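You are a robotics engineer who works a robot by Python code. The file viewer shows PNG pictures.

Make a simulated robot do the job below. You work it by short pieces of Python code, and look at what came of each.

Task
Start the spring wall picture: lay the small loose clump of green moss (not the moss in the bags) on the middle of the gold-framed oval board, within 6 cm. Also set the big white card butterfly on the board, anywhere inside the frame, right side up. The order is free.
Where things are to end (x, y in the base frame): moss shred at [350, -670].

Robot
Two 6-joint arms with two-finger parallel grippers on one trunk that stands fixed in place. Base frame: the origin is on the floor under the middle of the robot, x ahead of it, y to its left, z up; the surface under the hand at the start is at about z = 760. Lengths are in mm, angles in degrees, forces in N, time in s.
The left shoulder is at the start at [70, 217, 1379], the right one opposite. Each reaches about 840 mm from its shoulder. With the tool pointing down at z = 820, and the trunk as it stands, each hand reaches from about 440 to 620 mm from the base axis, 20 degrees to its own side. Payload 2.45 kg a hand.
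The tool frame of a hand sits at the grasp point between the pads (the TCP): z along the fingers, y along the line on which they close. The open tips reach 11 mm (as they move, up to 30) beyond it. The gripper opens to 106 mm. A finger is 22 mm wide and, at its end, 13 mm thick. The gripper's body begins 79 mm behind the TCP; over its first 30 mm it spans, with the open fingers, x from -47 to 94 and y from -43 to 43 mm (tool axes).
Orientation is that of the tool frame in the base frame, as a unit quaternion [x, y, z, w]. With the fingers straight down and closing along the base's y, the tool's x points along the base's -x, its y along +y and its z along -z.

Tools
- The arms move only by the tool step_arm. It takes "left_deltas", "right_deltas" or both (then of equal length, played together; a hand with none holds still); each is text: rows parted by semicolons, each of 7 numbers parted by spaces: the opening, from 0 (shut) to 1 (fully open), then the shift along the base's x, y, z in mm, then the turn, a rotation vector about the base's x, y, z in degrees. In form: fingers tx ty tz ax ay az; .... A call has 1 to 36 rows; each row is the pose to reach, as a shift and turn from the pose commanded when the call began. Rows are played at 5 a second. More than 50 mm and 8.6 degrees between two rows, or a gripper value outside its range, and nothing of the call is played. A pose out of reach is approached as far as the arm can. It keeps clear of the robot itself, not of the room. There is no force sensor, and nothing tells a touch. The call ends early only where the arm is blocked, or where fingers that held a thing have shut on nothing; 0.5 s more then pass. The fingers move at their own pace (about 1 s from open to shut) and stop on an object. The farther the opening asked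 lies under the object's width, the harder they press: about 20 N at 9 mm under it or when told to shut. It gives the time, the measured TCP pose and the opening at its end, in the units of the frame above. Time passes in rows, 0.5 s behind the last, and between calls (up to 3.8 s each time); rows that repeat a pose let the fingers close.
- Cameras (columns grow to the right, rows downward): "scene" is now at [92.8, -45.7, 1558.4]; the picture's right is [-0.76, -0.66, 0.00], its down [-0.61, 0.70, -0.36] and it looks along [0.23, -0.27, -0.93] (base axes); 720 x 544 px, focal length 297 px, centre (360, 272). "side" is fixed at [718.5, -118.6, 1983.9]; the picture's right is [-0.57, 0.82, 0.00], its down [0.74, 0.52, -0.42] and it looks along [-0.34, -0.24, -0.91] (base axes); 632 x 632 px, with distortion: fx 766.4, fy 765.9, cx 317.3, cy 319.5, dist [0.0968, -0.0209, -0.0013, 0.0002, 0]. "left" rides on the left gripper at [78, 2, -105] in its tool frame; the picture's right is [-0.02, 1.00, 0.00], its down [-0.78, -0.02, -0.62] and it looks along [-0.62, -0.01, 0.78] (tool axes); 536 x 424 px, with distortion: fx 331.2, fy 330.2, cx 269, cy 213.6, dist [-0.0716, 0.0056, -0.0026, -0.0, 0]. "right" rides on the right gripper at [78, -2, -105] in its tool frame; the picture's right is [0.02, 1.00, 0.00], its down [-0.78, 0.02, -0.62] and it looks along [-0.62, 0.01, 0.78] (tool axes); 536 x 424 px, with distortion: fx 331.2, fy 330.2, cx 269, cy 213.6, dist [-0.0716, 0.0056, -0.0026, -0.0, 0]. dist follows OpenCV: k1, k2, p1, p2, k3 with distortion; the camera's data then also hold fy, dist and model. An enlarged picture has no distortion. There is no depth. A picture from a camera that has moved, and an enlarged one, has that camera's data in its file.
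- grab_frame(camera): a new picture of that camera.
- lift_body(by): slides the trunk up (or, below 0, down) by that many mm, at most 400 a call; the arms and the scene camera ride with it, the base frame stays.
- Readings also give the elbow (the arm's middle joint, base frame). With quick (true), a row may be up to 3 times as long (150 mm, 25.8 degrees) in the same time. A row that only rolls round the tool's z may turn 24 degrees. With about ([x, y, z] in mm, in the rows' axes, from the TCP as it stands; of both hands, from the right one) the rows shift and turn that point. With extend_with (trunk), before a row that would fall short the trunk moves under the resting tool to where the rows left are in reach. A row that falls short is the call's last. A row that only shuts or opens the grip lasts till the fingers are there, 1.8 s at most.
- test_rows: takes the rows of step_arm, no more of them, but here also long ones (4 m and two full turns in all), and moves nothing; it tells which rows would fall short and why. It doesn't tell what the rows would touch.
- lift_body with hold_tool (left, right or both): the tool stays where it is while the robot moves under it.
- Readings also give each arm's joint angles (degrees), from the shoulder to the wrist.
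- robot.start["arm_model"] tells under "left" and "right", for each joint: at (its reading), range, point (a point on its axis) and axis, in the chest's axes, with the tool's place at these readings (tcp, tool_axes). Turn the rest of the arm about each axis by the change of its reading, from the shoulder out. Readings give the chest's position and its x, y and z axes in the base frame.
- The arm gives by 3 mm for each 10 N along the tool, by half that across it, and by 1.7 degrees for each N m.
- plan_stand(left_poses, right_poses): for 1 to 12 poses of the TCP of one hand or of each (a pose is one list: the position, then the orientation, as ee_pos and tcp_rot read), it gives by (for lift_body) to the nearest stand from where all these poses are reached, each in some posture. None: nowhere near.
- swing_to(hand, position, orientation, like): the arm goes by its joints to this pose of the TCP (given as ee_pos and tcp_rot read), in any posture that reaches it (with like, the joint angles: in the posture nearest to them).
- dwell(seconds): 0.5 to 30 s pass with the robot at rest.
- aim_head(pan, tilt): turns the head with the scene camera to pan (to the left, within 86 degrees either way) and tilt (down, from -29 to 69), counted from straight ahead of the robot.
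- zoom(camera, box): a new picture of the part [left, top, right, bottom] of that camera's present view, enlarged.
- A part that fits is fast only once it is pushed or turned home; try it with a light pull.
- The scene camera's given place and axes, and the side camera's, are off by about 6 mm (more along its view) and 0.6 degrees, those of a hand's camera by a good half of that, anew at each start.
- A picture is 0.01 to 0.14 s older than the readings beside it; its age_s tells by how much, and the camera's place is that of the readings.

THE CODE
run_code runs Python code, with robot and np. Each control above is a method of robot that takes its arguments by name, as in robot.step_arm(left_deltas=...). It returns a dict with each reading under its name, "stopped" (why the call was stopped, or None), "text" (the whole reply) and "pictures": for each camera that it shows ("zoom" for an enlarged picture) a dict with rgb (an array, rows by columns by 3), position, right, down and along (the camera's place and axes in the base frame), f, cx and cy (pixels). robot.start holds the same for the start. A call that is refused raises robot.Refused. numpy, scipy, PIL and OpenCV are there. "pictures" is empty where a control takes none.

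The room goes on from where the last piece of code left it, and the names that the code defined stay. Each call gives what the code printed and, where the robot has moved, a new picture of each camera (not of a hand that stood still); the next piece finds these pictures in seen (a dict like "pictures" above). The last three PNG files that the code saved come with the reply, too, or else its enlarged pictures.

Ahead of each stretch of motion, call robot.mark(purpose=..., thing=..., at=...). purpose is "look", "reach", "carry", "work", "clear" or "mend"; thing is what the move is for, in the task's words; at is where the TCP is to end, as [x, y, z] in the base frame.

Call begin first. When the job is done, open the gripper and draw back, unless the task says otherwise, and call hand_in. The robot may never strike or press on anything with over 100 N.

Request:
begin()

```text
The code runs in /workdir/runs/start0.
t: 0.0
left_ee_pos: [640.5, 215.3, 1041.5]
left_tcp_rot: [0.0, 1.0, 0.001, -0.001]
left_finger_gap: 106.0
left_joint angles: [50.2, 0.1, 0.0, 54.1, 0.1, -104.2, 0.0]
left_elbow: [316.9, 217.9, 1207.3]
right_ee_pos: [374.6, -438.9, 989.9]
right_tcp_rot: [0.0, 1.0, 0.0, 0.0]
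right_finger_gap: 106.1
right_joint angles: [-32.3, 94.6, 0.0, 108.5, 82.8, -58.0, 22.0]
right_elbow: [109.0, -513.6, 1384.2]
trunk travel left (down, up): [-851.0, 89.0]
chest position: [4.8, -1.5, 1377.9]
chest axes: [[1.0, 0.0, -0.0031], [0.0, 1.0, 0.0012], [0.0031, -0.0012, 1.0]]
head pan, tilt: [-49.1, 68.8]
at 0 s; pictures: scene, right, left, side
```

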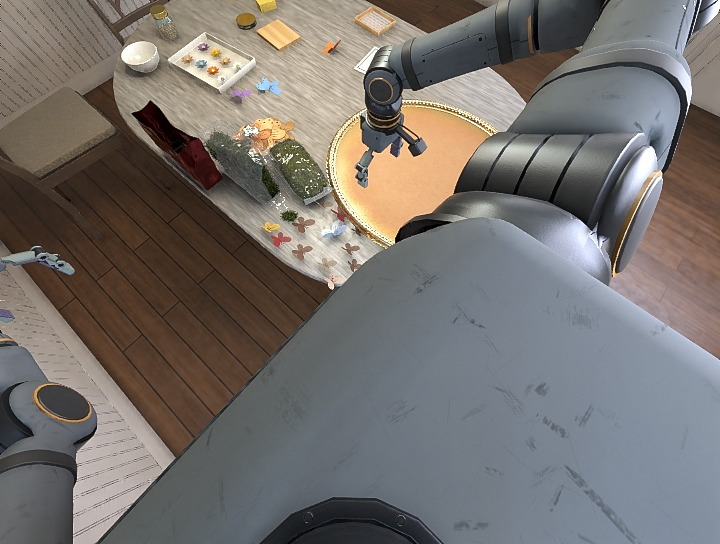

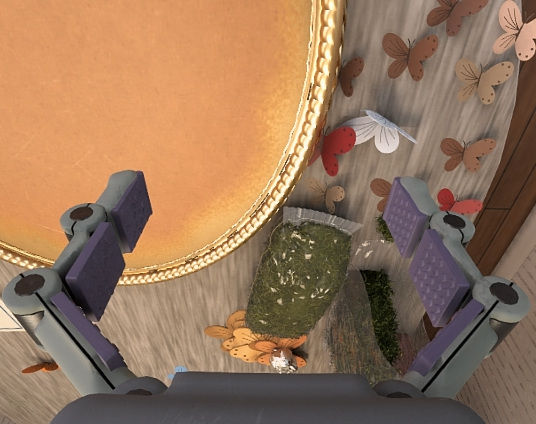

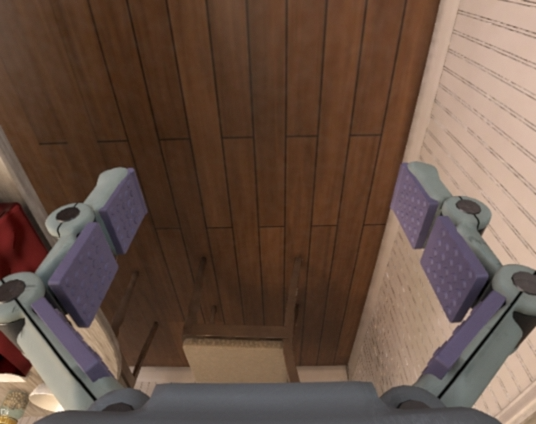

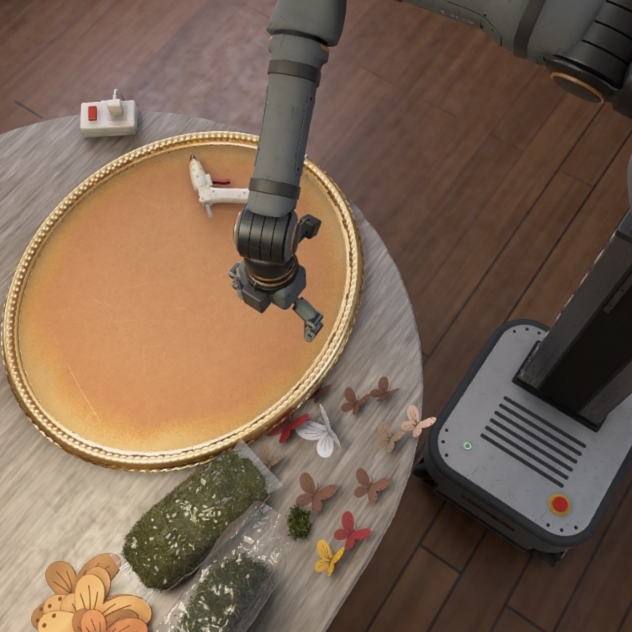

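```python
from PIL import Image
import cv2
print(robot.start.keys())
for k,v in robot.start['pictures'].items():
    print(k,{a:b for a,b in v.items() if a!='rgb'})
print(robot.start['arm_model'])
z1=robot.zoom(camera='side',box=[265,380,375,490])
z2=robot.zoom(camera='side',box=[250,470,360,580])
z3=robot.zoom(camera='right',box=[320,80,440,180])
```

```text
dict_keys(['stopped', 'text', 't', 'left_ee_pos', 'left_tcp_rot', 'left_finger_gap', 'left_joint angles', 'left_elbow', 'right_ee_pos', 'right_tcp_rot', 'right_finger_gap', 'right_joint angles', 'right_elbow', 'trunk travel left (down, up)', 'chest position', 'chest axes', 'head pan, tilt', 'pictures', 'arm_model'])
scene {'position': array([  92.8,  -45.7, 1558.4]), 'right': array([-0.7554, -0.6553,  0.0015]), 'down': array([-0.6118,  0.7045, -0.3596]), 'along': array([ 0.2346, -0.2726, -0.9331]), 'f': 297.1, 'cx': 360.0, 'cy': 272.0, 'age_s': 0.032}
right {'position': array([ 296.1, -442.3, 1095.7]), 'right': array([-2.090e-02,  9.998e-01,  7.000e-04]), 'down': array([0.7827, 0.0159, 0.6222]), 'along': array([ 0.622 ,  0.0135, -0.7828]), 'f': 331.2, 'cx': 269.0, 'cy': 213.6, 'fy': 330.2, 'dist': array([-0.0716,  0.0056, -0.0026, -0.    ,  0.    ]), 'model': 'radial', 'age_s': 0.019}
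left {'position': array([ 565.3,  216.8, 1147.8]), 'right': array([ 2.150e-02,  9.998e-01, -1.000e-04]), 'down': array([ 0.7835, -0.0168,  0.6212]), 'along': array([ 0.6211, -0.0134, -0.7837]), 'f': 331.2, 'cx': 269.0, 'cy': 213.6, 'fy': 330.2, 'dist': array([-0.0716,  0.0056, -0.0026, -0.    ,  0.    ]), 'model': 'radial', 'age_s': 0.022}
side {'position': array([ 718.5, -118.6, 1983.9]), 'right': array([-0.5737,  0.8191,  0.    ]), 'down': array([ 0.7436,  0.5208, -0.4193]), 'along': array([-0.3434, -0.2405, -0.9079]), 'f': 766.4, 'cx': 317.3, 'cy': 319.5, 'fy': 765.9, 'dist': array([ 0.0968, -0.0209, -0.0013,  0.0002,  0.    ]), 'model': 'radial', 'age_s': 0.094}
{'left': {'at': [50.21, 0.06, 0.0, 54.06, 0.08, -104.16, 0.03], 'range': [[-66.0, 170.0], [-23.0, 147.0], [0.0, 0.0], [2.0, 144.0], [-164.0, 164.0], [-115.0, 55.0], [-172.0, 172.0]], 'point': [[65.8, 149.3, 0.5], [65.8, 218.3, 0.4], [134.6, 218.4, -56.5], [313.9, 218.4, -166.6], [421.2, 218.5, -169.5], [633.5, 218.7, -114.8], [633.8, 218.6, -169.8]], 'axis': [[0.0, -1.0, 0.0012], [0.6376, 0.0009, 0.7704], [0.0, 0.0, 0.0], [0.0007, -1.0, 0.0006], [-0.9684, -0.0009, -0.2495], [0.0004, -1.0, 0.0019], [-0.0051, 0.0019, 1.0]], 'slides': [False, False, False, False, False, False, False], 'tcp': [634.6, 218.3, -331.8], 'tool_axes': [[-1.0, -0.001, -0.0051], [-0.0009, 1.0, -0.0019], [0.0051, -0.0019, -1.0]]}, 'right': {'at': [-32.3, 94.62, 0.0, 108.51, 82.79, -57.99, 21.98], 'range': [[-66.0, 170.0], [-23.0, 147.0], [0.0, 0.0], [2.0, 144.0], [-164.0, 164.0], [-115.0, 55.0], [-172.0, 172.0]], 'point': [[65.8, -146.0, 0.8], [65.8, -215.0, 0.9], [69.6, -304.0, 7.1], [103.6, -511.7, 5.9], [194.2, -507.0, -51.5], [367.3, -437.8, -166.9], [367.6, -437.9, -221.9]], 'axis': [[0.0, -1.0, 0.0012], [-0.8469, 0.0006, 0.5318], [0.0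, 0.0, 0.0], [0.5301, 0.0816, 0.844], [0.7895, 0.3158, -0.5263], [0.3736, -0.9276, 0.0039], [0.0054, -0.002, -1.0]], 'slides': [False, False, False, False, False, False, False], 'tcp': [368.4, -438.2, -383.9], 'tool_axes': [[-1.0, 0.0008, -0.0054], [0.0008, 1.0, -0.002], [0.0054, -0.002, -1.0]]}}
at 0 s; pictures: 002_zoom.png, 003_zoom.png, 004_zoom.png
```

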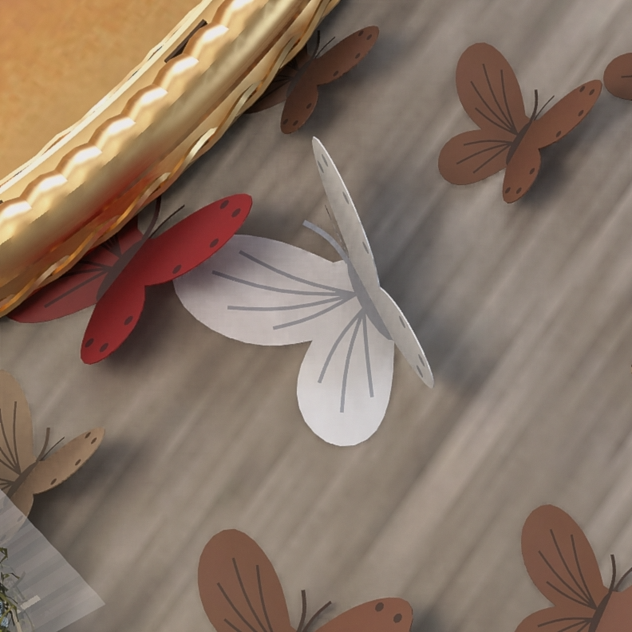

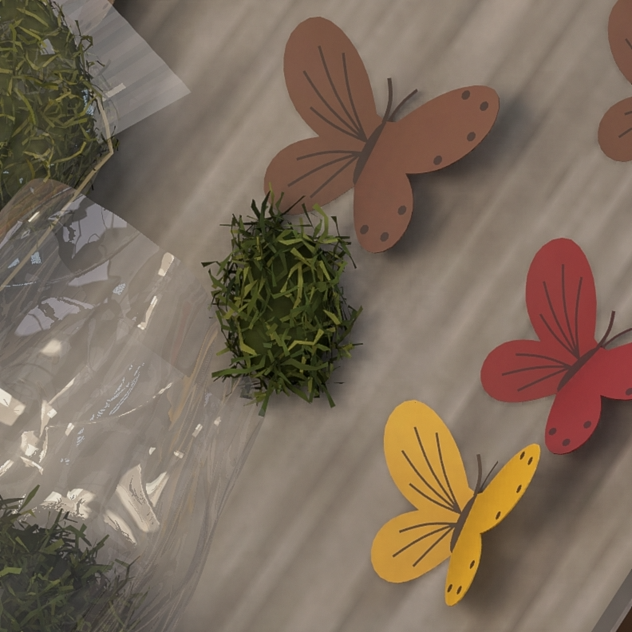

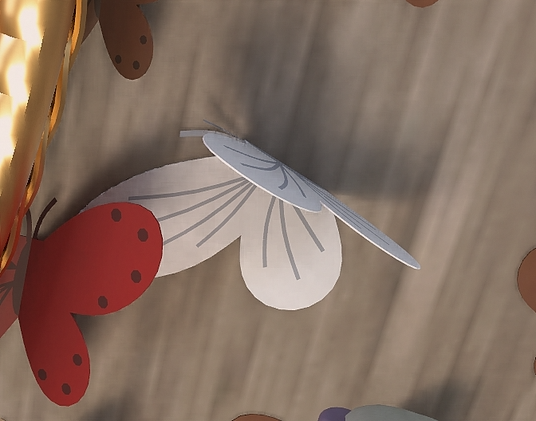

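```python
z4=robot.zoom(camera='scene',box=[310,205,360,250])
z5=robot.zoom(camera='scene',box=[262,190,322,245])
z6=robot.zoom(camera='right',box=[330,170,450,280])
for z in (z1,z2,z3,z4,z5,z6):
    v=z['pictures']['zoom']
    print(v['rgb'].shape,{a:b for a,b in v.items() if a!='rgb'})
```

```text
(632, 632, 3) {'position': array([ 718.5, -118.6, 1983.9]), 'right': array([-0.5737,  0.8191,  0.    ]), 'down': array([ 0.7436,  0.5208, -0.4193]), 'along': array([-0.3434, -0.2405, -0.9079]), 'f': 4408.0, 'cx': 300.5, 'cy': -346.9, 'age_s': 0.094}
(632, 632, 3) {'position': array([ 718.5, -118.6, 1983.9]), 'right': array([-0.5737,  0.8191,  0.    ]), 'down': array([ 0.7436,  0.5208, -0.4193]), 'along': array([-0.3434, -0.2405, -0.9079]), 'f': 4420.8, 'cx': 386.7, 'cy': -861.7, 'age_s': 0.094}
(421, 536, 3) {'position': array([ 296.1, -442.3, 1095.7]), 'right': array([-2.090e-02,  9.998e-01,  7.000e-04]), 'down': array([0.7827, 0.0159, 0.6222]), 'along': array([ 0.622 ,  0.0135, -0.7828]), 'f': 1343.4, 'cx': -192.8, 'cy': 558.1, 'age_s': 0.019}
(544, 720, 3) {'position': array([  92.8,  -45.7, 1558.4]), 'right': array([-0.7554, -0.6553,  0.0015]), 'down': array([-0.6118,  0.7045, -0.3596]), 'along': array([ 0.2346, -0.2726, -0.9331]), 'f': 3591.6, 'cx': 662.2, 'cy': 810.0, 'age_s': 0.032}
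(544, 720, 3) {'position': array([  92.8,  -45.7, 1558.4]), 'right': array([-0.7554, -0.6553,  0.0015]), 'down': array([-0.6118,  0.7045, -0.3596]), 'along': array([ 0.2346, -0.2726, -0.9331]), 'f': 2938.6, 'cx': 1032.6, 'cy': 811.1, 'age_s': 0.032}
(421, 536, 3) {'position': array([ 296.1, -442.3, 1095.7]), 'right': array([-2.090e-02,  9.998e-01,  7.000e-04]), 'down': array([0.7827, 0.0159, 0.6222]), 'along': array([ 0.622 ,  0.0135, -0.7828]), 'f': 1232.2, 'cx': -191.5, 'cy': 165.4, 'age_s': 0.019}
at 0 s; pictures: 005_zoom.png, 006_zoom.png, 007_zoom.png
```

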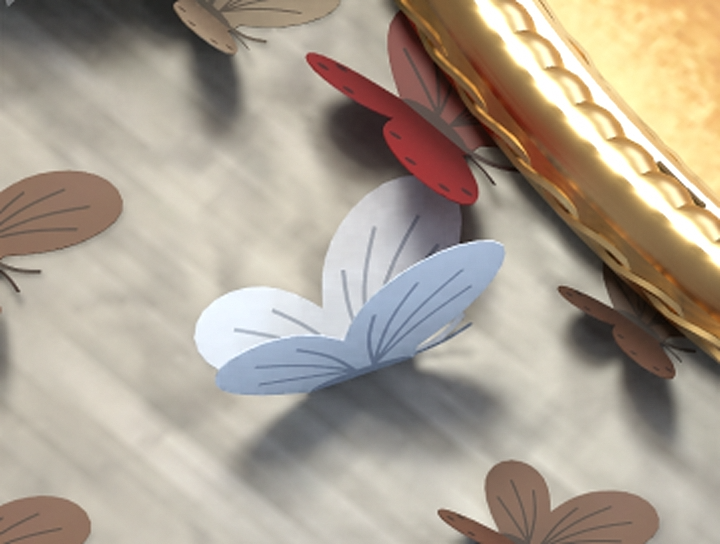

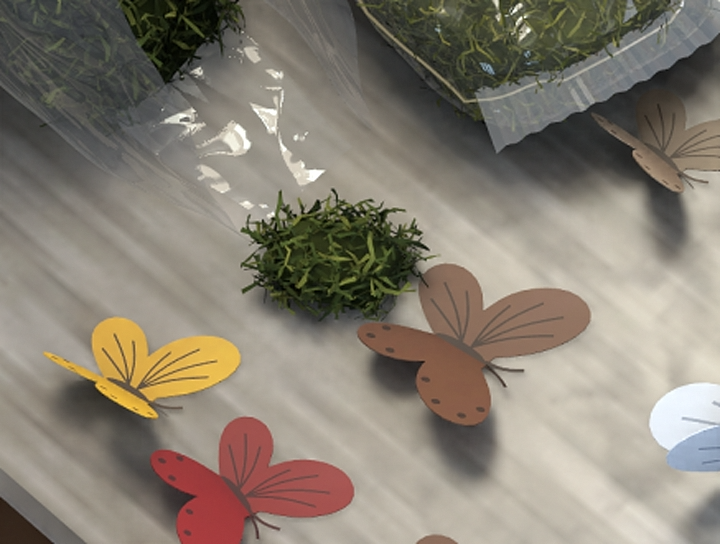

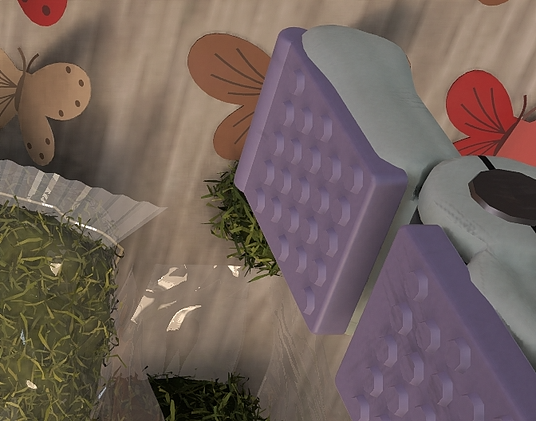

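```python
def P(z): return z['pictures']['zoom']
def ray(c,u,v):
    if 'dist' in c:
        K=np.array([[c['f'],0,c['cx']],[0,c.get('fy',c['f']),c['cy']],[0,0,1]])
        x,y=cv2.undistortPoints(np.array([[[u,v]]],float),K,np.array(c['dist'])).ravel()
    else:
        x=(u-c['cx'])/c['f'];y=(v-c['cy'])/c['f']
    d=np.array(c['right'])*x+np.array(c['down'])*y+np.array(c['along'])
    return np.array(c['position'],float),d/np.linalg.norm(d)
def onz(c,u,v,z):
    o,d=ray(c,u,v);return o+d*(z-o[2])/d[2]
def tri(*obs):
    A=np.zeros((3,3));b=np.zeros(3);R=[]
    for c,u,v in obs:
        o,d=ray(c,u,v);M=np.eye(3)-np.outer(d,d);A+=M;b+=M@o;R.append((o,d))
    p=np.linalg.solve(A,b)
    return p.round(1),[round(float(np.linalg.norm(np.cross(p-o,d))),1) for o,d in R]
def proj(c,p):
    q=np.array(p,float)-c['position'];x=q@c['right']/(q@c['along']);y=q@c['down']/(q@c['along'])
    if 'dist' in c:
        k1,k2,p1,p2,k3=c['dist'];r=x*x+y*y;s=1+k1*r+k2*r*r+k3*r**3
        x,y=x*s+2*p1*x*y+p2*(r+2*x*x),y*s+p1*(r+2*y*y)+2*p2*x*y
    return np.array([c['cx']+c['f']*x,c['cy']+c.get('fy',c['f'])*y])
S,Rr,Sc=P(z1),P(z3),P(z4)
print('hv1',tri((S,320,382),(Rr,265,267),(Sc,273,315)),tri((S,320,382),(Rr,265,267)))
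print('hv2',tri((S,342,411),(Rr,299,279),(Sc,235,329)),tri((S,342,411),(Rr,299,279)),tri((S,342,411),(Sc,235,329)))
print('hv3',tri((S,372,396),(Rr,323,251)))
print('fv4',tri((S,274,328),(Rr,197,246),(Sc,342,270)))
print('raised hind tip',tri((S,432,386),(Rr,419,267),(Sc,217,378)))
print('raised fore tip',tri((S,316,138),(Rr,205,138),(Sc,502,246)),tri((S,316,138),(Sc,502,246)))
print('antenna',tri((S,304,223),(Rr,180,133),(Sc,463,320)))
print('red fore tip',tri((S,249,198),(Sc,474,200)))
print('red hind tip',tri((S,86,361),(Sc,308,56)))
for n,(c,u,v) in {'s':(S,342,411),'r':(Rr,299,279),'sc':(Sc,235,329)}.items(): print(n,onz(c,u,v,761))
print('moss',tri((P(z2),285,300),(P(z5),335,255)))
print('brown dot',tri((P(z2),466,95),(P(z5),481,410)),tri((P(z2),365,229),(P(z5),384,328)))
```

```text
hv1 (array([ 448. , -311.7,  773.4]), [8.5, 8.6, 1.1]) (array([ 447.5, -312.2,  773.4]), [8.6, 8.6])
hv2 (array([ 451.5, -302.1,  774. ]), [8.8, 8.4, 1.4]) (array([ 450.8, -302.3,  773.1]), [8.6, 8.6]) (array([ 447.8, -295.8,  786. ]), [2.1, 2.1])
hv3 (array([ 442.6, -297.9,  772.8]), [8.7, 8.7])
fv4 (array([ 442.5, -331.3,  774.9]), [8.4, 8.2, 1.3])
raised hind tip (array([ 436.5, -282.6,  795. ]), [8.9, 8.5, 0.9])
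raised fore tip (array([ 400.4, -346.7,  812.9]), [8.7, 8.0, 2.1]) (array([ 397.7, -339.5,  825.6]), [2.0, 2.0])
antenna (array([ 412.2, -341.5,  773.7]), [8.0, 8.4, 0.8])
red fore tip (array([ 417.9, -349.2,  810.1]), [3.6, 3.6])
red hind tip (array([ 480. , -358.9,  799.8]), [1.5, 1.5])
s [ 442.78587293 -297.34854825  761.        ]
r [ 461.92038781 -304.20396055  761.        ]
sc [ 458.91026004 -306.06328558  761.        ]
moss (array([ 560.5, -264.1,  794.9]), [2.5, 2.5])
brown dot (array([ 488.9, -255.1,  797.3]), [2.1, 2.1]) (array([ 532.9, -257.3,  792.3]), [2.0, 2.0])
at 0 s; pictures: none, as the robot has not moved
```

```python
st=robot.start['pictures']
for n,(u,v) in {'head':(347,262),'tail':(392,340),'ffore':(175,280),'fhind':(347,445)}.items(): print(n,onz(S,u,v,761).round(1))
for n,(u,v) in {'centre':(183,300),'gun tip':(192,157),'gun back':(210,215),'gun handle':(248,196)}.items(): print(n,onz(st['side'],u,v,775).round(1))
z7=robot.zoom(camera='right',box=[70,160,190,260])
z8=robot.zoom(camera='right',box=[350,165,470,265])
z9=robot.zoom(camera='side',box=[0,110,380,490])
```

```text
head [ 406.1 -321.1  761. ]
tail [ 417.6 -297.5  761. ]
ffore [ 438.8 -358.4  761. ]
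fhind [ 450.  -290.6  761. ]
centre [ 365.5 -653.2  775. ]
gun tip [ 118.4 -831.2  775. ]
gun back [ 200.8 -723.1  775. ]
gun handle [ 127.2 -690.9  775. ]
at 0 s; pictures: 008_zoom.png, 009_zoom.png, 010_zoom.png
```

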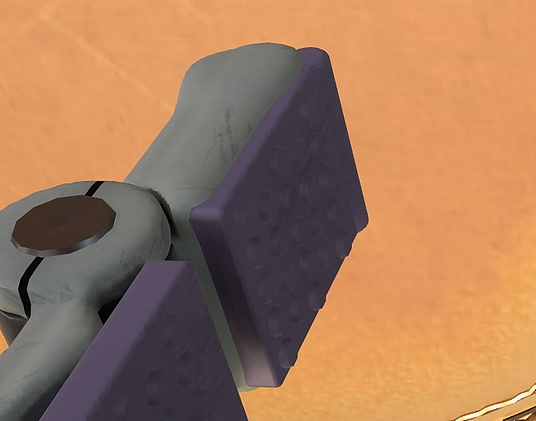

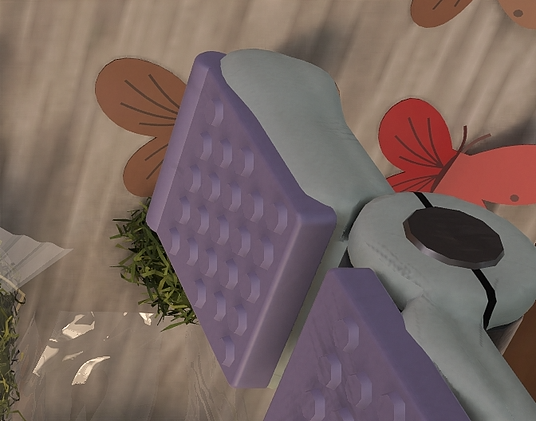

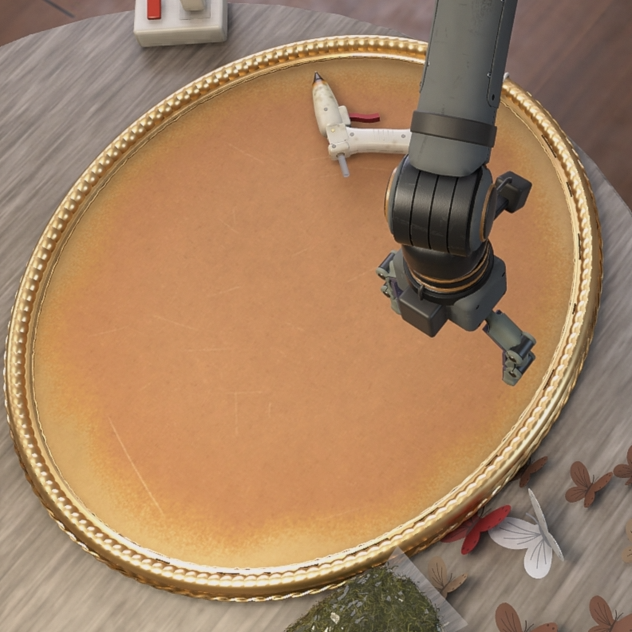

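```python
from scipy.spatial.transform import Rotation as Rot
def totool(c,pos,q):
    R=Rot.from_quat(q).as_matrix()
    d=dict(c);d['position']=R.T@(np.array(c['position'])-pos)
    for k in('right','down','along'):d[k]=R.T@np.array(c[k])
    return d
def onplane(c,u,v,n,k):
    o,d=ray(c,u,v);n=np.array(n,float);return o+d*(k-o@n)/(d@n)
p0=np.array(robot.start['right_ee_pos']);q0=robot.start['right_tcp_rot']
a=totool(P(z7),p0,q0);b=totool(P(z8),p0,q0)
print(a['position'])
for uv in [(328,50),(369,224),(281,387),(220,212)]: print(onplane(a,*uv,[0,1,0],-53.5).round(1))
for uv in [(198,53),(146,226),(233,388),(303,212)]: print(onplane(b,*uv,[0,1,0],53.5).round(1))
za=robot.zoom(camera='right',box=[330,0,536,200])
zb=robot.zoom(camera='side',box=[290,360,445,515])
zc=robot.zoom(camera='scene',box=[280,205,380,295])
```

```text
[  78.5   -3.4 -105.8]
[  7.4 -53.5  10.1]
[-14.1 -53.5   9.3]
[-11.5 -53.5 -18. ]
[  9.1 -53.5 -18.2]
[ 2.6 53.5 16.7]
[-21.1  53.5  16.5]
[-17.9  53.5 -12.5]
[  4.5  53.5 -12.6]
at 0 s; pictures: 011_zoom.png, 012_zoom.png, 013_zoom.png
```

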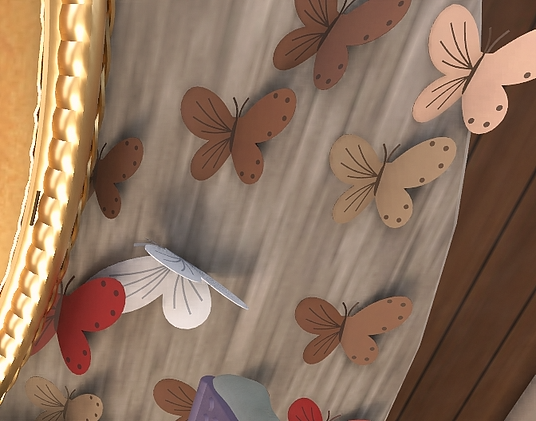

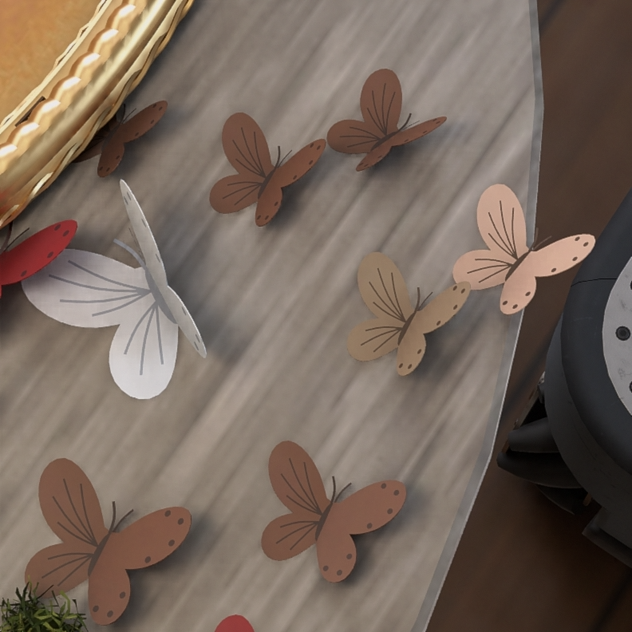

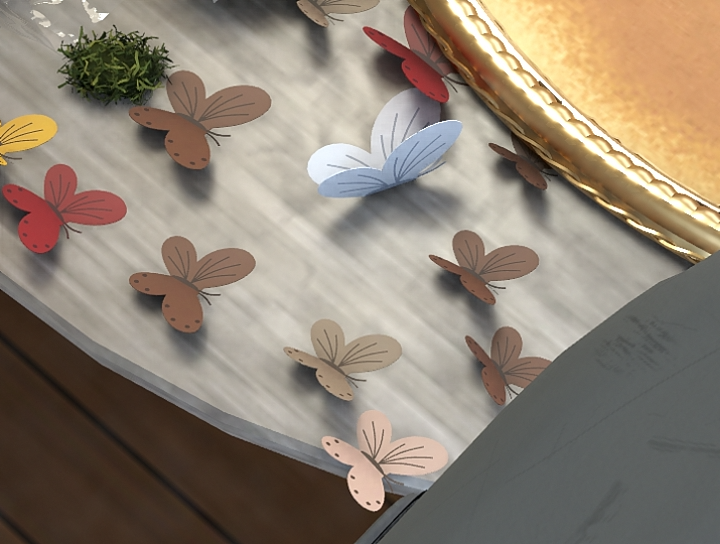

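```python
from scipy.optimize import least_squares
def corr(c,x):
    # x: shift and rotation in camera axes
    B=np.array([c['right'],c['down'],c['along']]).T
    B2=B@Rot.from_rotvec(np.radians(x[3:6])).as_matrix()
    d=dict(c);d['position']=np.array(c['position'])+B@x[:3];d['right'],d['down'],d['along']=B2.T
    return d
A_,B_,C_=P(za),P(zb),P(zc)
pts={
'pink':[('r',A_,481,52),('s',B_,529,250),('c',C_,384,476)],
'tan':[('r',A_,384,165),('s',B_,416,311),('c',C_,345,374)],
'br1':[('r',A_,346,317),('s',B_,330,503),('c',C_,201,290)],
'br2':[('r',A_,238,117),('s',B_,276,167),('c',C_,484,279)],
'hv1':[('s',S,320,382),('r',Rr,265,267),('c',Sc,273,315)],
'hv2':[('s',S,342,411),('r',Rr,299,279),('c',Sc,235,329)],
'hv3':[('s',S,372,396),('r',Rr,323,251)],
'fv4':[('s',S,274,328),('r',Rr,197,246),('c',Sc,342,270)],
'fv2':[('s',S,214,272),('r',Rr,130,198),('c',Sc,416,216)],
'ant':[('s',S,304,223),('r',Rr,180,133),('c',Sc,463,320)],
'rh':[('s',S,432,386),('r',Rr,419,267),('c',Sc,217,378)],
'rf':[('s',S,316,138),('r',Rr,205,138),('c',Sc,502,246)],
'notch':[('s',S,381,288),('c',Sc,344,342)],
'rd1':[('s',S,224,204),('r',Rr,116,215)],
'rd2':[('s',S,236,213),('r',Rr,143,235)],
'rd3':[('s',S,217,244),('r',Rr,141,275)],
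'rd4':[('s',S,177,269),('r',Rr,103,302)],
'rd5':[('s',S,129,320),('r',Rr,85,371)],
'rd6':[('s',S,103,347),('r',Rr,69,389)],
'rd7':[('s',S,89,344),('r',Rr,42,374)],
'bd1':[('s',P(z2),466,95),('c',P(z5),481,410)],
'bd2':[('s',P(z2),365,229),('c',P(z5),384,328)],
'bagcorner':[('s',P(z2),190,92),('c',P(z5),497,153),('r',P(z6),166,209)],
}
flat=['hv1','hv2','hv3','fv4','fv2']
R0=Rot.from_quat(q0).as_matrix()
def BA(pts,flat,zprior=(761,3),fixed=[]):
    names=list(pts)
    X0=np.concatenate([np.zeros(18),[761]]+[tri(*[o[1:] for o in pts[n]])[0] for n in names])
    idx={'r':0,'s':6,'c':12}
    def res(X):
        r=list(X[:6]/np.array([2,2,3,.25,.25,.25]))+list(X[6:12]/np.array([4,4,6,.4,.4,.4]))+list(X[12:18]/np.array([4,4,6,.4,.4,.4]))
        r.append((X[18]-zprior[0])/zprior[1])
        for i,n in enumerate(names):
            p=X[19+3*i:22+3*i]
            for k,c,u,v in pts[n]:
                r+=list((proj(corr(c,X[idx[k]:idx[k]+6]),p)-[u,v])/(4 if n in('rh','rf') else 1.5))
            if n in flat: r.append((p[2]-X[18])/.4)
        for k,c,u,v,p,s in fixed:
            r+=list((proj(corr(c,X[idx[k]:idx[k]+6]),p)-[u,v])/s)
        return np.array(r)
    s=least_squares(res,X0,loss='soft_l1',f_scale=2)
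    X=s.x;cov=np.linalg.inv(s.jac.T@s.jac);sd=np.sqrt(np.diag(cov))
    print('cost',s.cost,len(s.fun));print(X[:18].reshape(3,6).round(2),'z',X[18].round(1),sd[18].round(1))
    out={n:X[19+3*i:22+3*i] for i,n in enumerate(names)}
    for i,n in enumerate(names):print(n,out[n].round(1),sd[19+3*i:22+3*i].round(1),[round(float(np.linalg.norm(proj(corr(c,X[idx[k]:idx[k]+6]),out[n])-[u,v])),1) for k,c,u,v in pts[n]])
    return {k:X[i:i+6] for k,i in idx.items()},out,X[18]
cal,W,zt=BA(pts,flat,(761,8))
Sx=corr(S,cal['s'])
head=onz(Sx,347,262,zt);tail=onz(Sx,392,340,zt);print(head,tail)
h=(tail-head)/np.linalg.norm(tail-head);print(np.degrees(np.arctan2(h[1],h[0])))
nh=np.array([-h[1],h[0],0])
for n in('rf','rh','notch','rd1','rd2','rd3','rd4','fv2'):
    d=W[n]-(head+tail)/2;print(n,(d@h).round(1),(d@nh).round(1),d[2].round(1),np.degrees(np.arctan2(d@nh,d[2])).round(1))
```

```text
cost 76.2476030339222 140
[[ 0.45 -0.2  -2.53  0.16  0.13 -0.25]
 [-3.18  1.25 -2.32 -0.45 -0.39  0.54]
 [-0.11  0.66  6.57 -0.11 -0.28  0.2 ]] z 758.9 3.9
pink [ 328.2 -201.3  756.1] [2.9 2.6 4. ] [0.3, 1.3, 1.9]
tan [ 376.5 -225.7  758.9] [2.9 2.5 4. ] [1.0, 1.0, 0.5]
br1 [ 460.1 -211.8  758.6] [3.1 2.6 4. ] [1.1, 0.9, 0.8]
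br2 [ 357.8 -305.4  760.3] [2.8 2.4 4.1] [2.3, 0.6, 2.3]
hv1 [ 456.5 -311.9  758.6] [3.  2.5 3.9] [0.3, 2.0, 3.0]
hv2 [ 460.1 -302.1  759. ] [3.  2.5 3.9] [0.4, 0.3, 0.6]
hv3 [ 451.7 -297.5  758.9] [3.  2.5 3.9] [0.4, 0.3]
fv4 [ 451.3 -331.9  758.8] [3.  2.4 3.9] [1.0, 0.7, 0.3]
fv2 [ 446.7 -354.7  759. ] [3.  2.5 3.9] [3.1, 33.4, 4.2]
ant [ 420.3 -342.4  756.7] [2.9 2.4 4. ] [1.0, 2.8, 2.5]
rh [ 444.4 -282.   781.8] [3.  2.5 4. ] [1.6, 2.0, 3.0]
rf [ 408.  -347.6  797.1] [2.9 2.4 4. ] [3.2, 4.7, 5.6]
notch [ 428.7 -310.4  778.4] [2.9 2.4 3.9] [1.3, 1.1]
rd1 [ 434.  -360.7  779. ] [2.9 2.4 3.9] [0.4, 0.3]
rd2 [ 436.  -354.9  786.2] [2.9 2.4 3.8] [0.3, 0.3]
rd3 [ 446.5 -353.8  787. ] [2.9 2.4 3.8] [0.4, 0.3]
rd4 [ 457.5 -360.4  780.5] [3.  2.4 3.8] [0.4, 0.4]
rd5 [ 477.4 -362.4  782.1] [3.  2.4 3.8] [0.3, 0.3]
rd6 [ 486.6 -364.8  776.5] [3.1 2.4 3.9] [1.3, 1.2]
rd7 [ 486.7 -370.7  768. ] [3.1 2.4 3.9] [0.4, 0.4]
bd1 [ 502.2 -260.5  771.5] [3.1 2.5 3.9] [0.1, 0.1]
bd2 [ 547.1 -262.9  766.7] [3.2 2.6 4. ] [1.0, 1.1]
bagcorner [ 548.1 -319.8  794.8] [3.2 2.5 3.8] [1.4, 0.2, 1.7]
[ 423.33890739 -325.42629201  758.85723768] [ 435.02152453 -301.85548714  758.85723768]
63.6351772026652
rf -39.8 3.9 38.3 5.8
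rh 35.1 0.4 23.0 0.9
notch 2.7 1.8 19.5 5.4
rd1 -40.0 -25.2 20.2 -51.3
rd2 -34.0 -24.4 27.3 -41.8
rd3 -28.3 -33.3 28.1 -49.9
rd4 -29.3 -46.1 21.6 -64.9
fv2 -29.0 -34.0 0.1 -89.8
at 0 s; pictures: none, as the robot has not moved
```

```python
Q0=Rot.from_quat([0,1,0,0])
def qyaw(y): return (Rot.from_euler('z',y,degrees=True)*Q0)
cmd={'p':np.array(robot.start['right_ee_pos'],float),'R':Rot.from_quat(robot.start['right_tcp_rot']),'g':1.0}
def rows_from(poses):
    out=[]
    for g,p,R in poses:
        rv=(R*cmd['R'].inv()).as_rotvec(degrees=True);d=np.array(p)-cmd['p']
        out.append(' '.join(['%.4f'%g]+['%.2f'%x for x in list(d)+list(rv)]))
    return '; '.join(out)
def ease(t): return 0.5-0.5*np.cos(np.pi*t)
def bez(C,s):
    C=[np.array(c,float) for c in C]
    while len(C)>1: C=[a*(1-s)+b*s for a,b in zip(C[:-1],C[1:])]
    return C[0]
def path(ctrl,R1=None,g1=None,n=10,rwin=(0,1),gwin=(0,1),start=None):
    g0,p0_,R0_=start if start else (cmd['g'],cmd['p'],cmd['R'])
    R1=R0_ if R1 is None else R1;g1=g0 if g1 is None else g1
    rv=(R1*R0_.inv()).as_rotvec();out=[]
    for i in range(1,n+1):
        t=i/n
        w=lambda win:ease(np.clip((t-win[0])/(win[1]-win[0]),0,1))
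        out.append((g0+(g1-g0)*w(gwin),bez([p0_]+list(ctrl),ease(t)),Rot.from_rotvec(rv*w(rwin))*R0_))
    return out
def go(poses):
    r=robot.step_arm(right_deltas=rows_from(poses))
    cmd['g'],cmd['p'],cmd['R']=poses[-1][0],np.array(poses[-1][1],float),poses[-1][2]
    print('stopped',r['stopped'],'t',r['t'],r['right_ee_pos'],r['right_tcp_rot'],r['right_finger_gap'],r['right_joint angles'])
    return r
pre=path([[424,-325,960],[426.5,-319,870]],qyaw(62),0.27,n=13)
print(robot.test_rows(right_deltas=rows_from(pre))['text'])
allp=[(0.3,[426.5,-319,870],qyaw(62)),(0.3,[426.5,-319,795],qyaw(62)),(0.3,[426.5,-300,880],qyaw(62)),(0.3,[440,-530,880],qyaw(45)),(0.3,[440,-530,800],qyaw(45)),(0.3,[440,-530,900],qyaw(45)),(0.3,[572,-272,900],qyaw(35)),(0.3,[572,-272,785],qyaw(35)),(0.3,[572,-272,900],qyaw(35)),(0.3,[350,-670,900],qyaw(0)),(0.3,[350,-670,790],qyaw(0))]
print(robot.test_rows(right_deltas=rows_from(allp))['text'])
```

```text
right hand would fall short: row 7, 8, 9, 10, 11, 12, 13 (row 7: joint 2 at its end (1 is at the shoulder); short by 5.0 mm and 1.0 degrees; another posture of the arm reaches the last pose; with extend_with the robot looks for a place from which the rows are in reach)
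right hand would fall short: row 1, 2, 3, 4, 5, 6, 7, 8, 9, 10, 11 (row 1: joint 1 at its end (1 is at the shoulder); short by 74.0 mm and 25.0 degrees; the last pose is in reach with the trunk moved by -150.0 mm; with extend_with the robot looks for a place from which the rows are in reach)
at 0 s; pictures: scene, side
```

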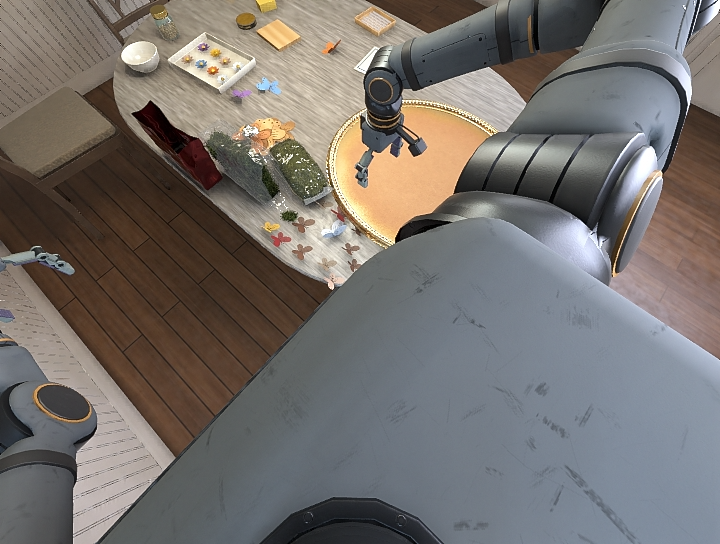

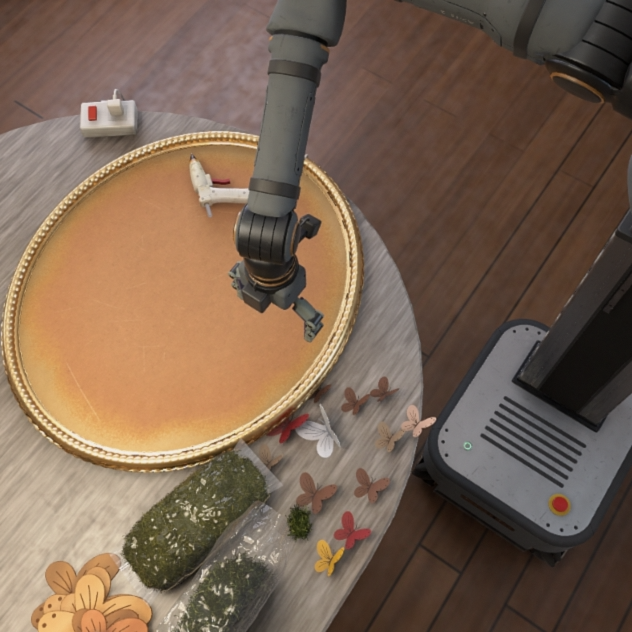

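```python
M=robot.start['arm_model']['right']
CP=np.array(robot.start['chest position']);CA=np.array(robot.start['chest axes']).T
def fk(q,dz=0,full=False):
    Rm=np.eye(3);t=np.zeros(3);js=[]
    for i in range(7):
        p=np.array(M['point'][i]);js.append(CA@(Rm@p+t)+CP+[0,0,dz])
        ax=np.array(M['axis'][i])
        if np.linalg.norm(ax)<.5: continue
        Ri=Rot.from_rotvec(ax/np.linalg.norm(ax)*np.radians(q[i]-M['at'][i])).as_matrix()
        t=t+Rm@(p-Ri@p);Rm=Rm@Ri
    p=CA@(Rm@np.array(M['tcp'])+t)+CP+[0,0,dz];Rt=CA@Rm@np.array(M['tool_axes']).T
    return (p,Rt,js) if full else (p,Rt)
print(fk(M['at']))
rng=np.array(M['range']);act=[0,1,3,4,5,6]
def ik(p,R,seed,dz=0,bounded=True):
    Rm=R.as_matrix()
    def f(x):
        q=np.zeros(7);q[act]=x;pp,RR=fk(q,dz)
        return np.r_[pp-p,Rot.from_matrix(RR@Rm.T).as_rotvec()*200]
    x0=np.array(seed,float)[act]
    if bounded: s=least_squares(f,np.clip(x0,rng[act,0]+.01,rng[act,1]-.01),bounds=(rng[act,0],rng[act,1]),max_nfev=60)
    else: s=least_squares(f,x0,max_nfev=60)
    q=np.zeros(7);q[act]=s.x;return q,np.linalg.norm(s.fun)
keys=[([374.6,-438.9,989.9],0),([426.5,-319,870],62),([426.5,-319,795],62),([440,-530,880],45),([440,-530,800],45),([572,-272,880],35),([572,-272,785],35),([350,-670,880],0),([350,-670,790],0)]
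rs=np.random.default_rng(0)
for dz in (0,-75,-150,-225):
    print('dz',dz)
    for p,y in keys:
        sols=[]
        for seed in [M['at'],[20,20,0,70,20,-90,0],[-20,30,0,90,30,-70,0],[-50,100,0,90,90,-40,0],[-60,60,0,100,60,-40,0]]:
            q,e=ik(np.array(p,float),qyaw(y),seed,dz)
            if e<1 and not any(np.abs(q-s).max()<2 for s in sols): sols.append(q)
        print(' ',p,y,[s.round().astype(int).tolist() for s in sols])
```

```text
(array([ 372.00991, -439.23932,  992.33212]), array([[-1.00001674e+00,  7.93800000e-04,  2.30000000e-03],
       [ 8.06480000e-04,  1.00000240e+00, -8.00000000e-04],
       [-2.29904000e-03, -8.02480000e-04, -1.00001914e+00]]))
dz 0
  [374.6, -438.9, 989.9] 0 [[-37, 102, 0, 108, 88, -51, 23], [-21, 78, 0, 108, 72, -73, 18]]
  [426.5, -319, 870] 62 [[1, 19, 0, 93, 19, -93, -61]]
  [426.5, -319, 795] 62 [[3, 15, 0, 77, 15, -81, -65]]
  [440, -530, 880] 45 [[12, 42, 0, 63, 41, -81, -63]]
  [440, -530, 800] 45 [[22, 34, 0, 39, 34, -68, -73]]
  [572, -272, 880] 35 [[32, 6, 0, 55, 5, -87, -39]]
  [572, -272, 785] 35 []
  [350, -670, 880] 0 [[12, 54, 0, 40, 56, -72, -40]]
  [350, -670, 790] 0 []
dz -75
  [374.6, -438.9, 989.9] 0 []
  [426.5, -319, 870] 62 [[2, 24, 0, 104, 25, -104, -56]]
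  [426.5, -319, 795] 62 [[1, 19, 0, 93, 19, -93, -61]]
  [440, -530, 880] 45 [[9, 50, 0, 76, 50, -89, -56]]
  [440, -530, 800] 45 [[12, 41, 0, 62, 41, -81, -63]]
  [572, -272, 880] 35 [[32, 7, 0, 69, 6, -101, -38]]
  [572, -272, 785] 35 [[33, 6, 0, 50, 5, -83, -39]]
  [350, -670, 880] 0 [[-2, 67, 0, 58, 71, -76, -30]]
  [350, -670, 790] 0 [[16, 51, 0, 35, 53, -70, -43]]
dz -150
  [374.6, -438.9, 989.9] 0 []
  [426.5, -319, 870] 62 [[6, 30, 0, 112, 33, -115, -50]]
  [426.5, -319, 795] 62 [[2, 24, 0, 104, 25, -104, -56]]
  [440, -530, 880] 45 [[-47, 120, 0, 84, 126, -46, -53], [8, 60, 0, 84, 59, -95, -51]]
  [440, -530, 800] 45 [[9, 50, 0, 75, 49, -89, -57]]
  [572, -272, 880] 35 [[35, 8, 0, 77, 7, -112, -37]]
  [572, -272, 785] 35 [[31, 7, 0, 66, 6, -97, -38]]
  [350, -670, 880] 0 []
  [350, -670, 790] 0 [[0, 64, 0, 55, 68, -76, -32]]
dz -225
  [374.6, -438.9, 989.9] 0 []
  [426.5, -319, 870] 62 [[-35, 145, 0, 117, 127, -36, -36]]
  [426.5, -319, 795] 62 [[6, 30, 0, 112, 33, -115, -50]]
  [440, -530, 880] 45 [[-29, 112, 0, 88, 113, -62, -47], [12, 68, 0, 88, 67, -101, -47]]
  [440, -530, 800] 45 [[-49, 121, 0, 83, 127, -45, -53], [8, 59, 0, 83, 58, -95, -51]]
  [572, -272, 880] 35 []
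  [572, -272, 785] 35 [[34, 8, 0, 75, 7, -109, -37]]
  [350, -670, 880] 0 []
  [350, -670, 790] 0 [[-19, 84, 0, 66, 93, -70, -25], [-36, 96, 0, 66, 111, -60, -28]]
at 0 s; pictures: none, as the robot has not moved
```

```python
qt,e=ik(np.array([426.5,-319,970.]),qyaw(62),[2,24,0,104,25,-104,-56]);print(qt.round(1),e)
qa=np.array(M['at'])
for s in np.linspace(0,1,11):
    p,Rt,js=fk(qa+(qt-qa)*s,0,True);print(round(s,1),p.round(),Rt[:,2].round(2),js[3].round())
print(robot.plan_stand(right_poses=[list(map(float,p))+qyaw(y).as_quat().tolist() for p,y in keys[1:]])['text'])
```

```text
[   2.7   26.2    0.   107.    27.6 -107.8  -54.2] 3.3181418130763154e-13
0.0 [ 372. -439.  992.] [ 0. -0. -1.] [ 108. -513. 1383.]
0.1 [ 371. -443.  988.] [ 0.01 -0.01 -1.  ] [  91. -514. 1354.]
0.2 [ 372. -443.  982.] [ 0.02 -0.02 -1.  ] [  77. -510. 1323.]
0.3 [ 374. -439.  976.] [ 0.03 -0.03 -1.  ] [  68. -503. 1292.]
0.4 [ 378. -432.  970.] [ 0.03 -0.03 -1.  ] [  63. -491. 1260.]
0.5 [ 384. -422.  965.] [ 0.04 -0.03 -1.  ] [  62. -475. 1229.]
0.6 [ 391. -408.  961.] [ 0.03 -0.03 -1.  ] [  65. -456. 1199.]
0.7 [ 399. -390.  959.] [ 0.03 -0.03 -1.  ] [  72. -433. 1172.]
0.8 [ 408. -370.  960.] [ 0.02 -0.03 -1.  ] [  83. -408. 1148.]
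0.9 [ 417. -346.  963.] [ 0.01 -0.01 -1.  ] [  97. -379. 1129.]
1.0 [ 426. -319.  970.] [-0.  0. -1.] [ 113. -348. 1113.]
by: None
at 0 s; pictures: scene, side
```

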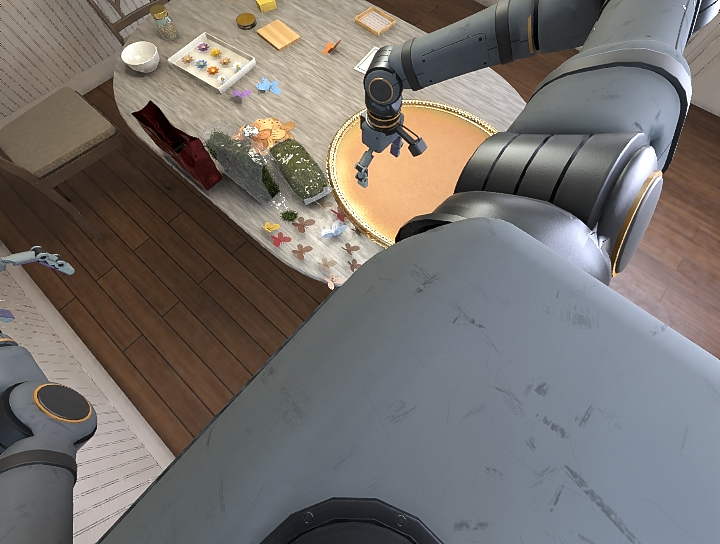

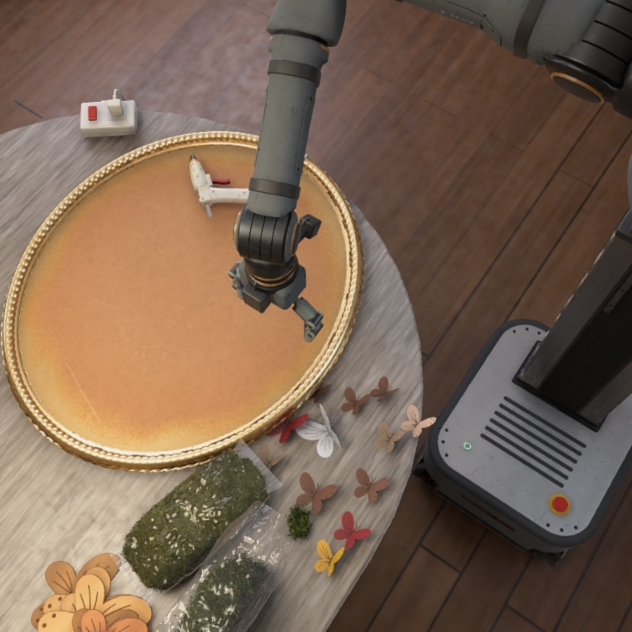

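```python
def ps(ks): return robot.plan_stand(right_poses=[list(map(float,p))+qyaw(y).as_quat().tolist() for p,y in ks])['text']
for k in keys[1:]+[([350,-670,840],0),([352,-660,850],0)]: print(k,ps([k]))
print(ps(keys[1:7]+[([350,-670,840],0),keys[8]]))
```

```text
([426.5, -319, 870], 62) by: 0.0
([426.5, -319, 795], 62) by: -100.0
([440, -530, 880], 45) by: -200.0
([440, -530, 800], 45) by: -300.0
([572, -272, 880], 35) by: -100.0
([572, -272, 785], 35) by: -200.0
([350, -670, 880], 0) by: -100.0
([350, -670, 790], 0) by: -200.0
([350, -670, 840], 0) by: -100.0
([352, -660, 850], 0) by: -100.0
by: None
at 0 s; pictures: scene, side
```

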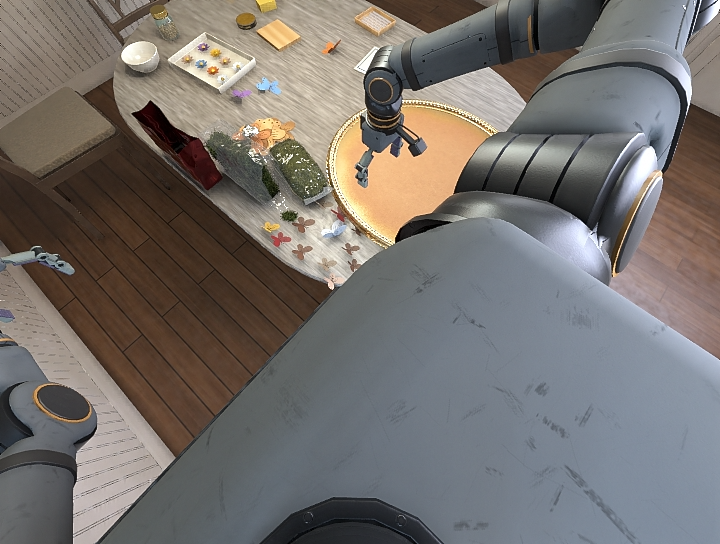

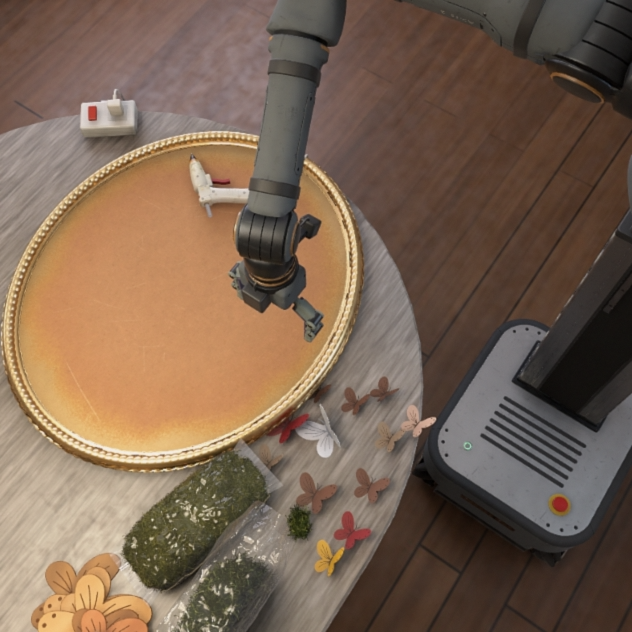

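```python
robot.mark(purpose='reach',thing='big white card butterfly',at=[426.5,-319,797])
r=robot.swing_to(hand='right',position=[426.5,-319,980],orientation=qyaw(62).as_quat().tolist(),like=[3,27,0,108,28,-109,-54])
print(r['text'])
h1=robot.grab_frame(camera='right')['pictures']['right'];rA=r
uv=proj(h1,[432,-320,770]);print(uv)
y1=P(robot.zoom(camera='right',box=[int(uv[0]-70),max(0,int(uv[1]-55)),int(uv[0]+50),int(uv[1]+45)]))
if r['stopped'] is None:
    r=robot.lift_body(by=-95);print(r['text']);rB=r
```

```text
t: 3.4
left_ee_pos: [640.7, 215.7, 1041.4]
left_tcp_rot: [0.0, 1.0, 0.001, -0.001]
left_finger_gap: 106.0
left_joint angles: [50.3, 0.0, 0.0, 53.9, 0.0, -104.1, 0.0]
left_elbow: [315.0, 214.4, 1210.0]
right_ee_pos: [427.1, -318.8, 979.9]
right_tcp_rot: [-0.514, 0.858, -0.001, -0.001]
right_finger_gap: 106.1
right_joint angles: [2.7, 27.3, 0.0, 109.0, 28.8, -109.3, -52.9]
right_elbow: [109.8, -352.9, 1115.5]
trunk travel left (down, up): [-851.0, 89.0]
chest position: [4.9, -0.3, 1377.7]
chest axes: [[1.0, 0.0, -0.0032], [0.0, 1.0, 0.0006], [0.0032, -0.0006, 1.0]]
head pan, tilt: [-49.1, 68.8]
[263.78878554  64.43162714]
t: 5.2
left_ee_pos: [640.7, 215.6, 948.5]
left_tcp_rot: [0.0, 1.0, 0.001, -0.001]
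left_finger_gap: 106.0
left_joint angles: [50.2, 0.0, 0.0, 54.1, 0.0, -104.3, 0.1]
left_elbow: [319.5, 217.8, 1114.2]
right_ee_pos: [425.4, -318.5, 886.8]
right_tcp_rot: [-0.514, 0.858, -0.001, -0.001]
right_finger_gap: 106.1
right_joint angles: [2.7, 27.3, 0.0, 109.1, 28.9, -109.3, -52.9]
right_elbow: [109.8, -353.8, 1020.1]
trunk travel left (down, up): [-756.0, 184.0]
chest position: [3.5, 0.3, 1282.6]
chest axes: [[1.0, 0.0, -0.0029], [0.0, 1.0, 0.0005], [0.0029, -0.0005, 1.0]]
head pan, tilt: [-49.1, 68.8]
at 5 s; pictures: scene, right, left, side, 033_zoom.png
```

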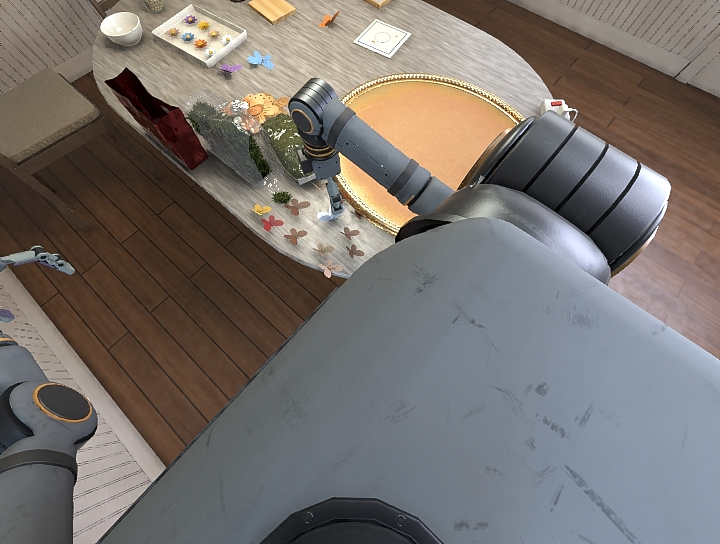

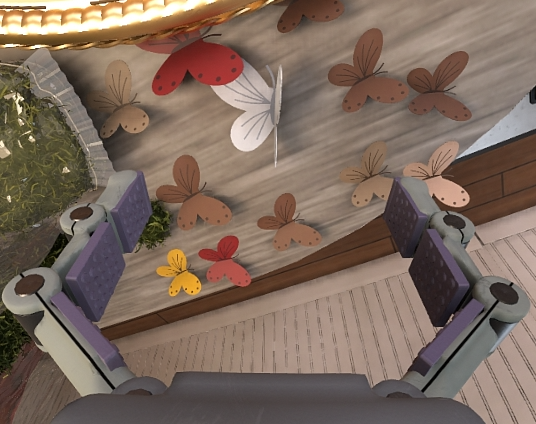

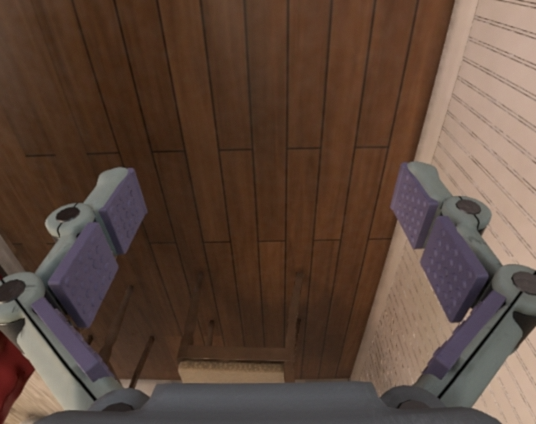

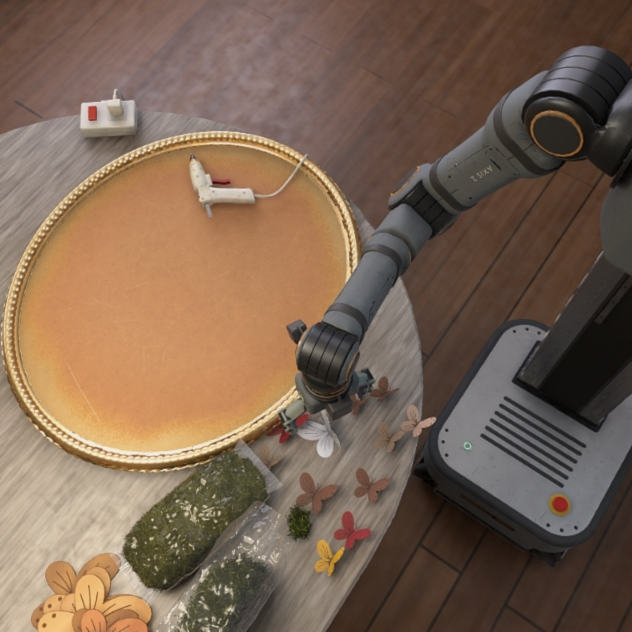

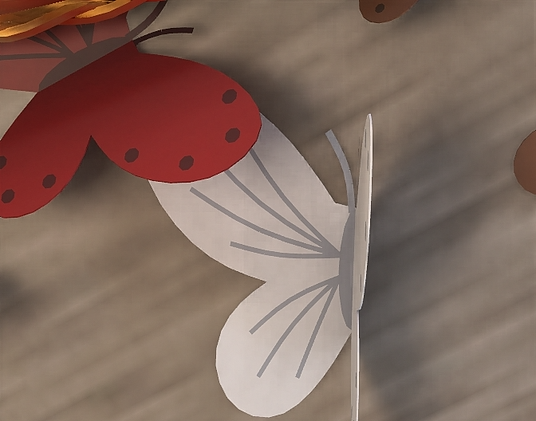

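```python
h2=seen['right']
y2=P(robot.zoom(camera='right',box=[170,45,330,175]))
y3=P(robot.zoom(camera='right',box=[110,145,270,305]))
```

```text
at 5 s; pictures: 036_zoom.png, 037_zoom.png
```

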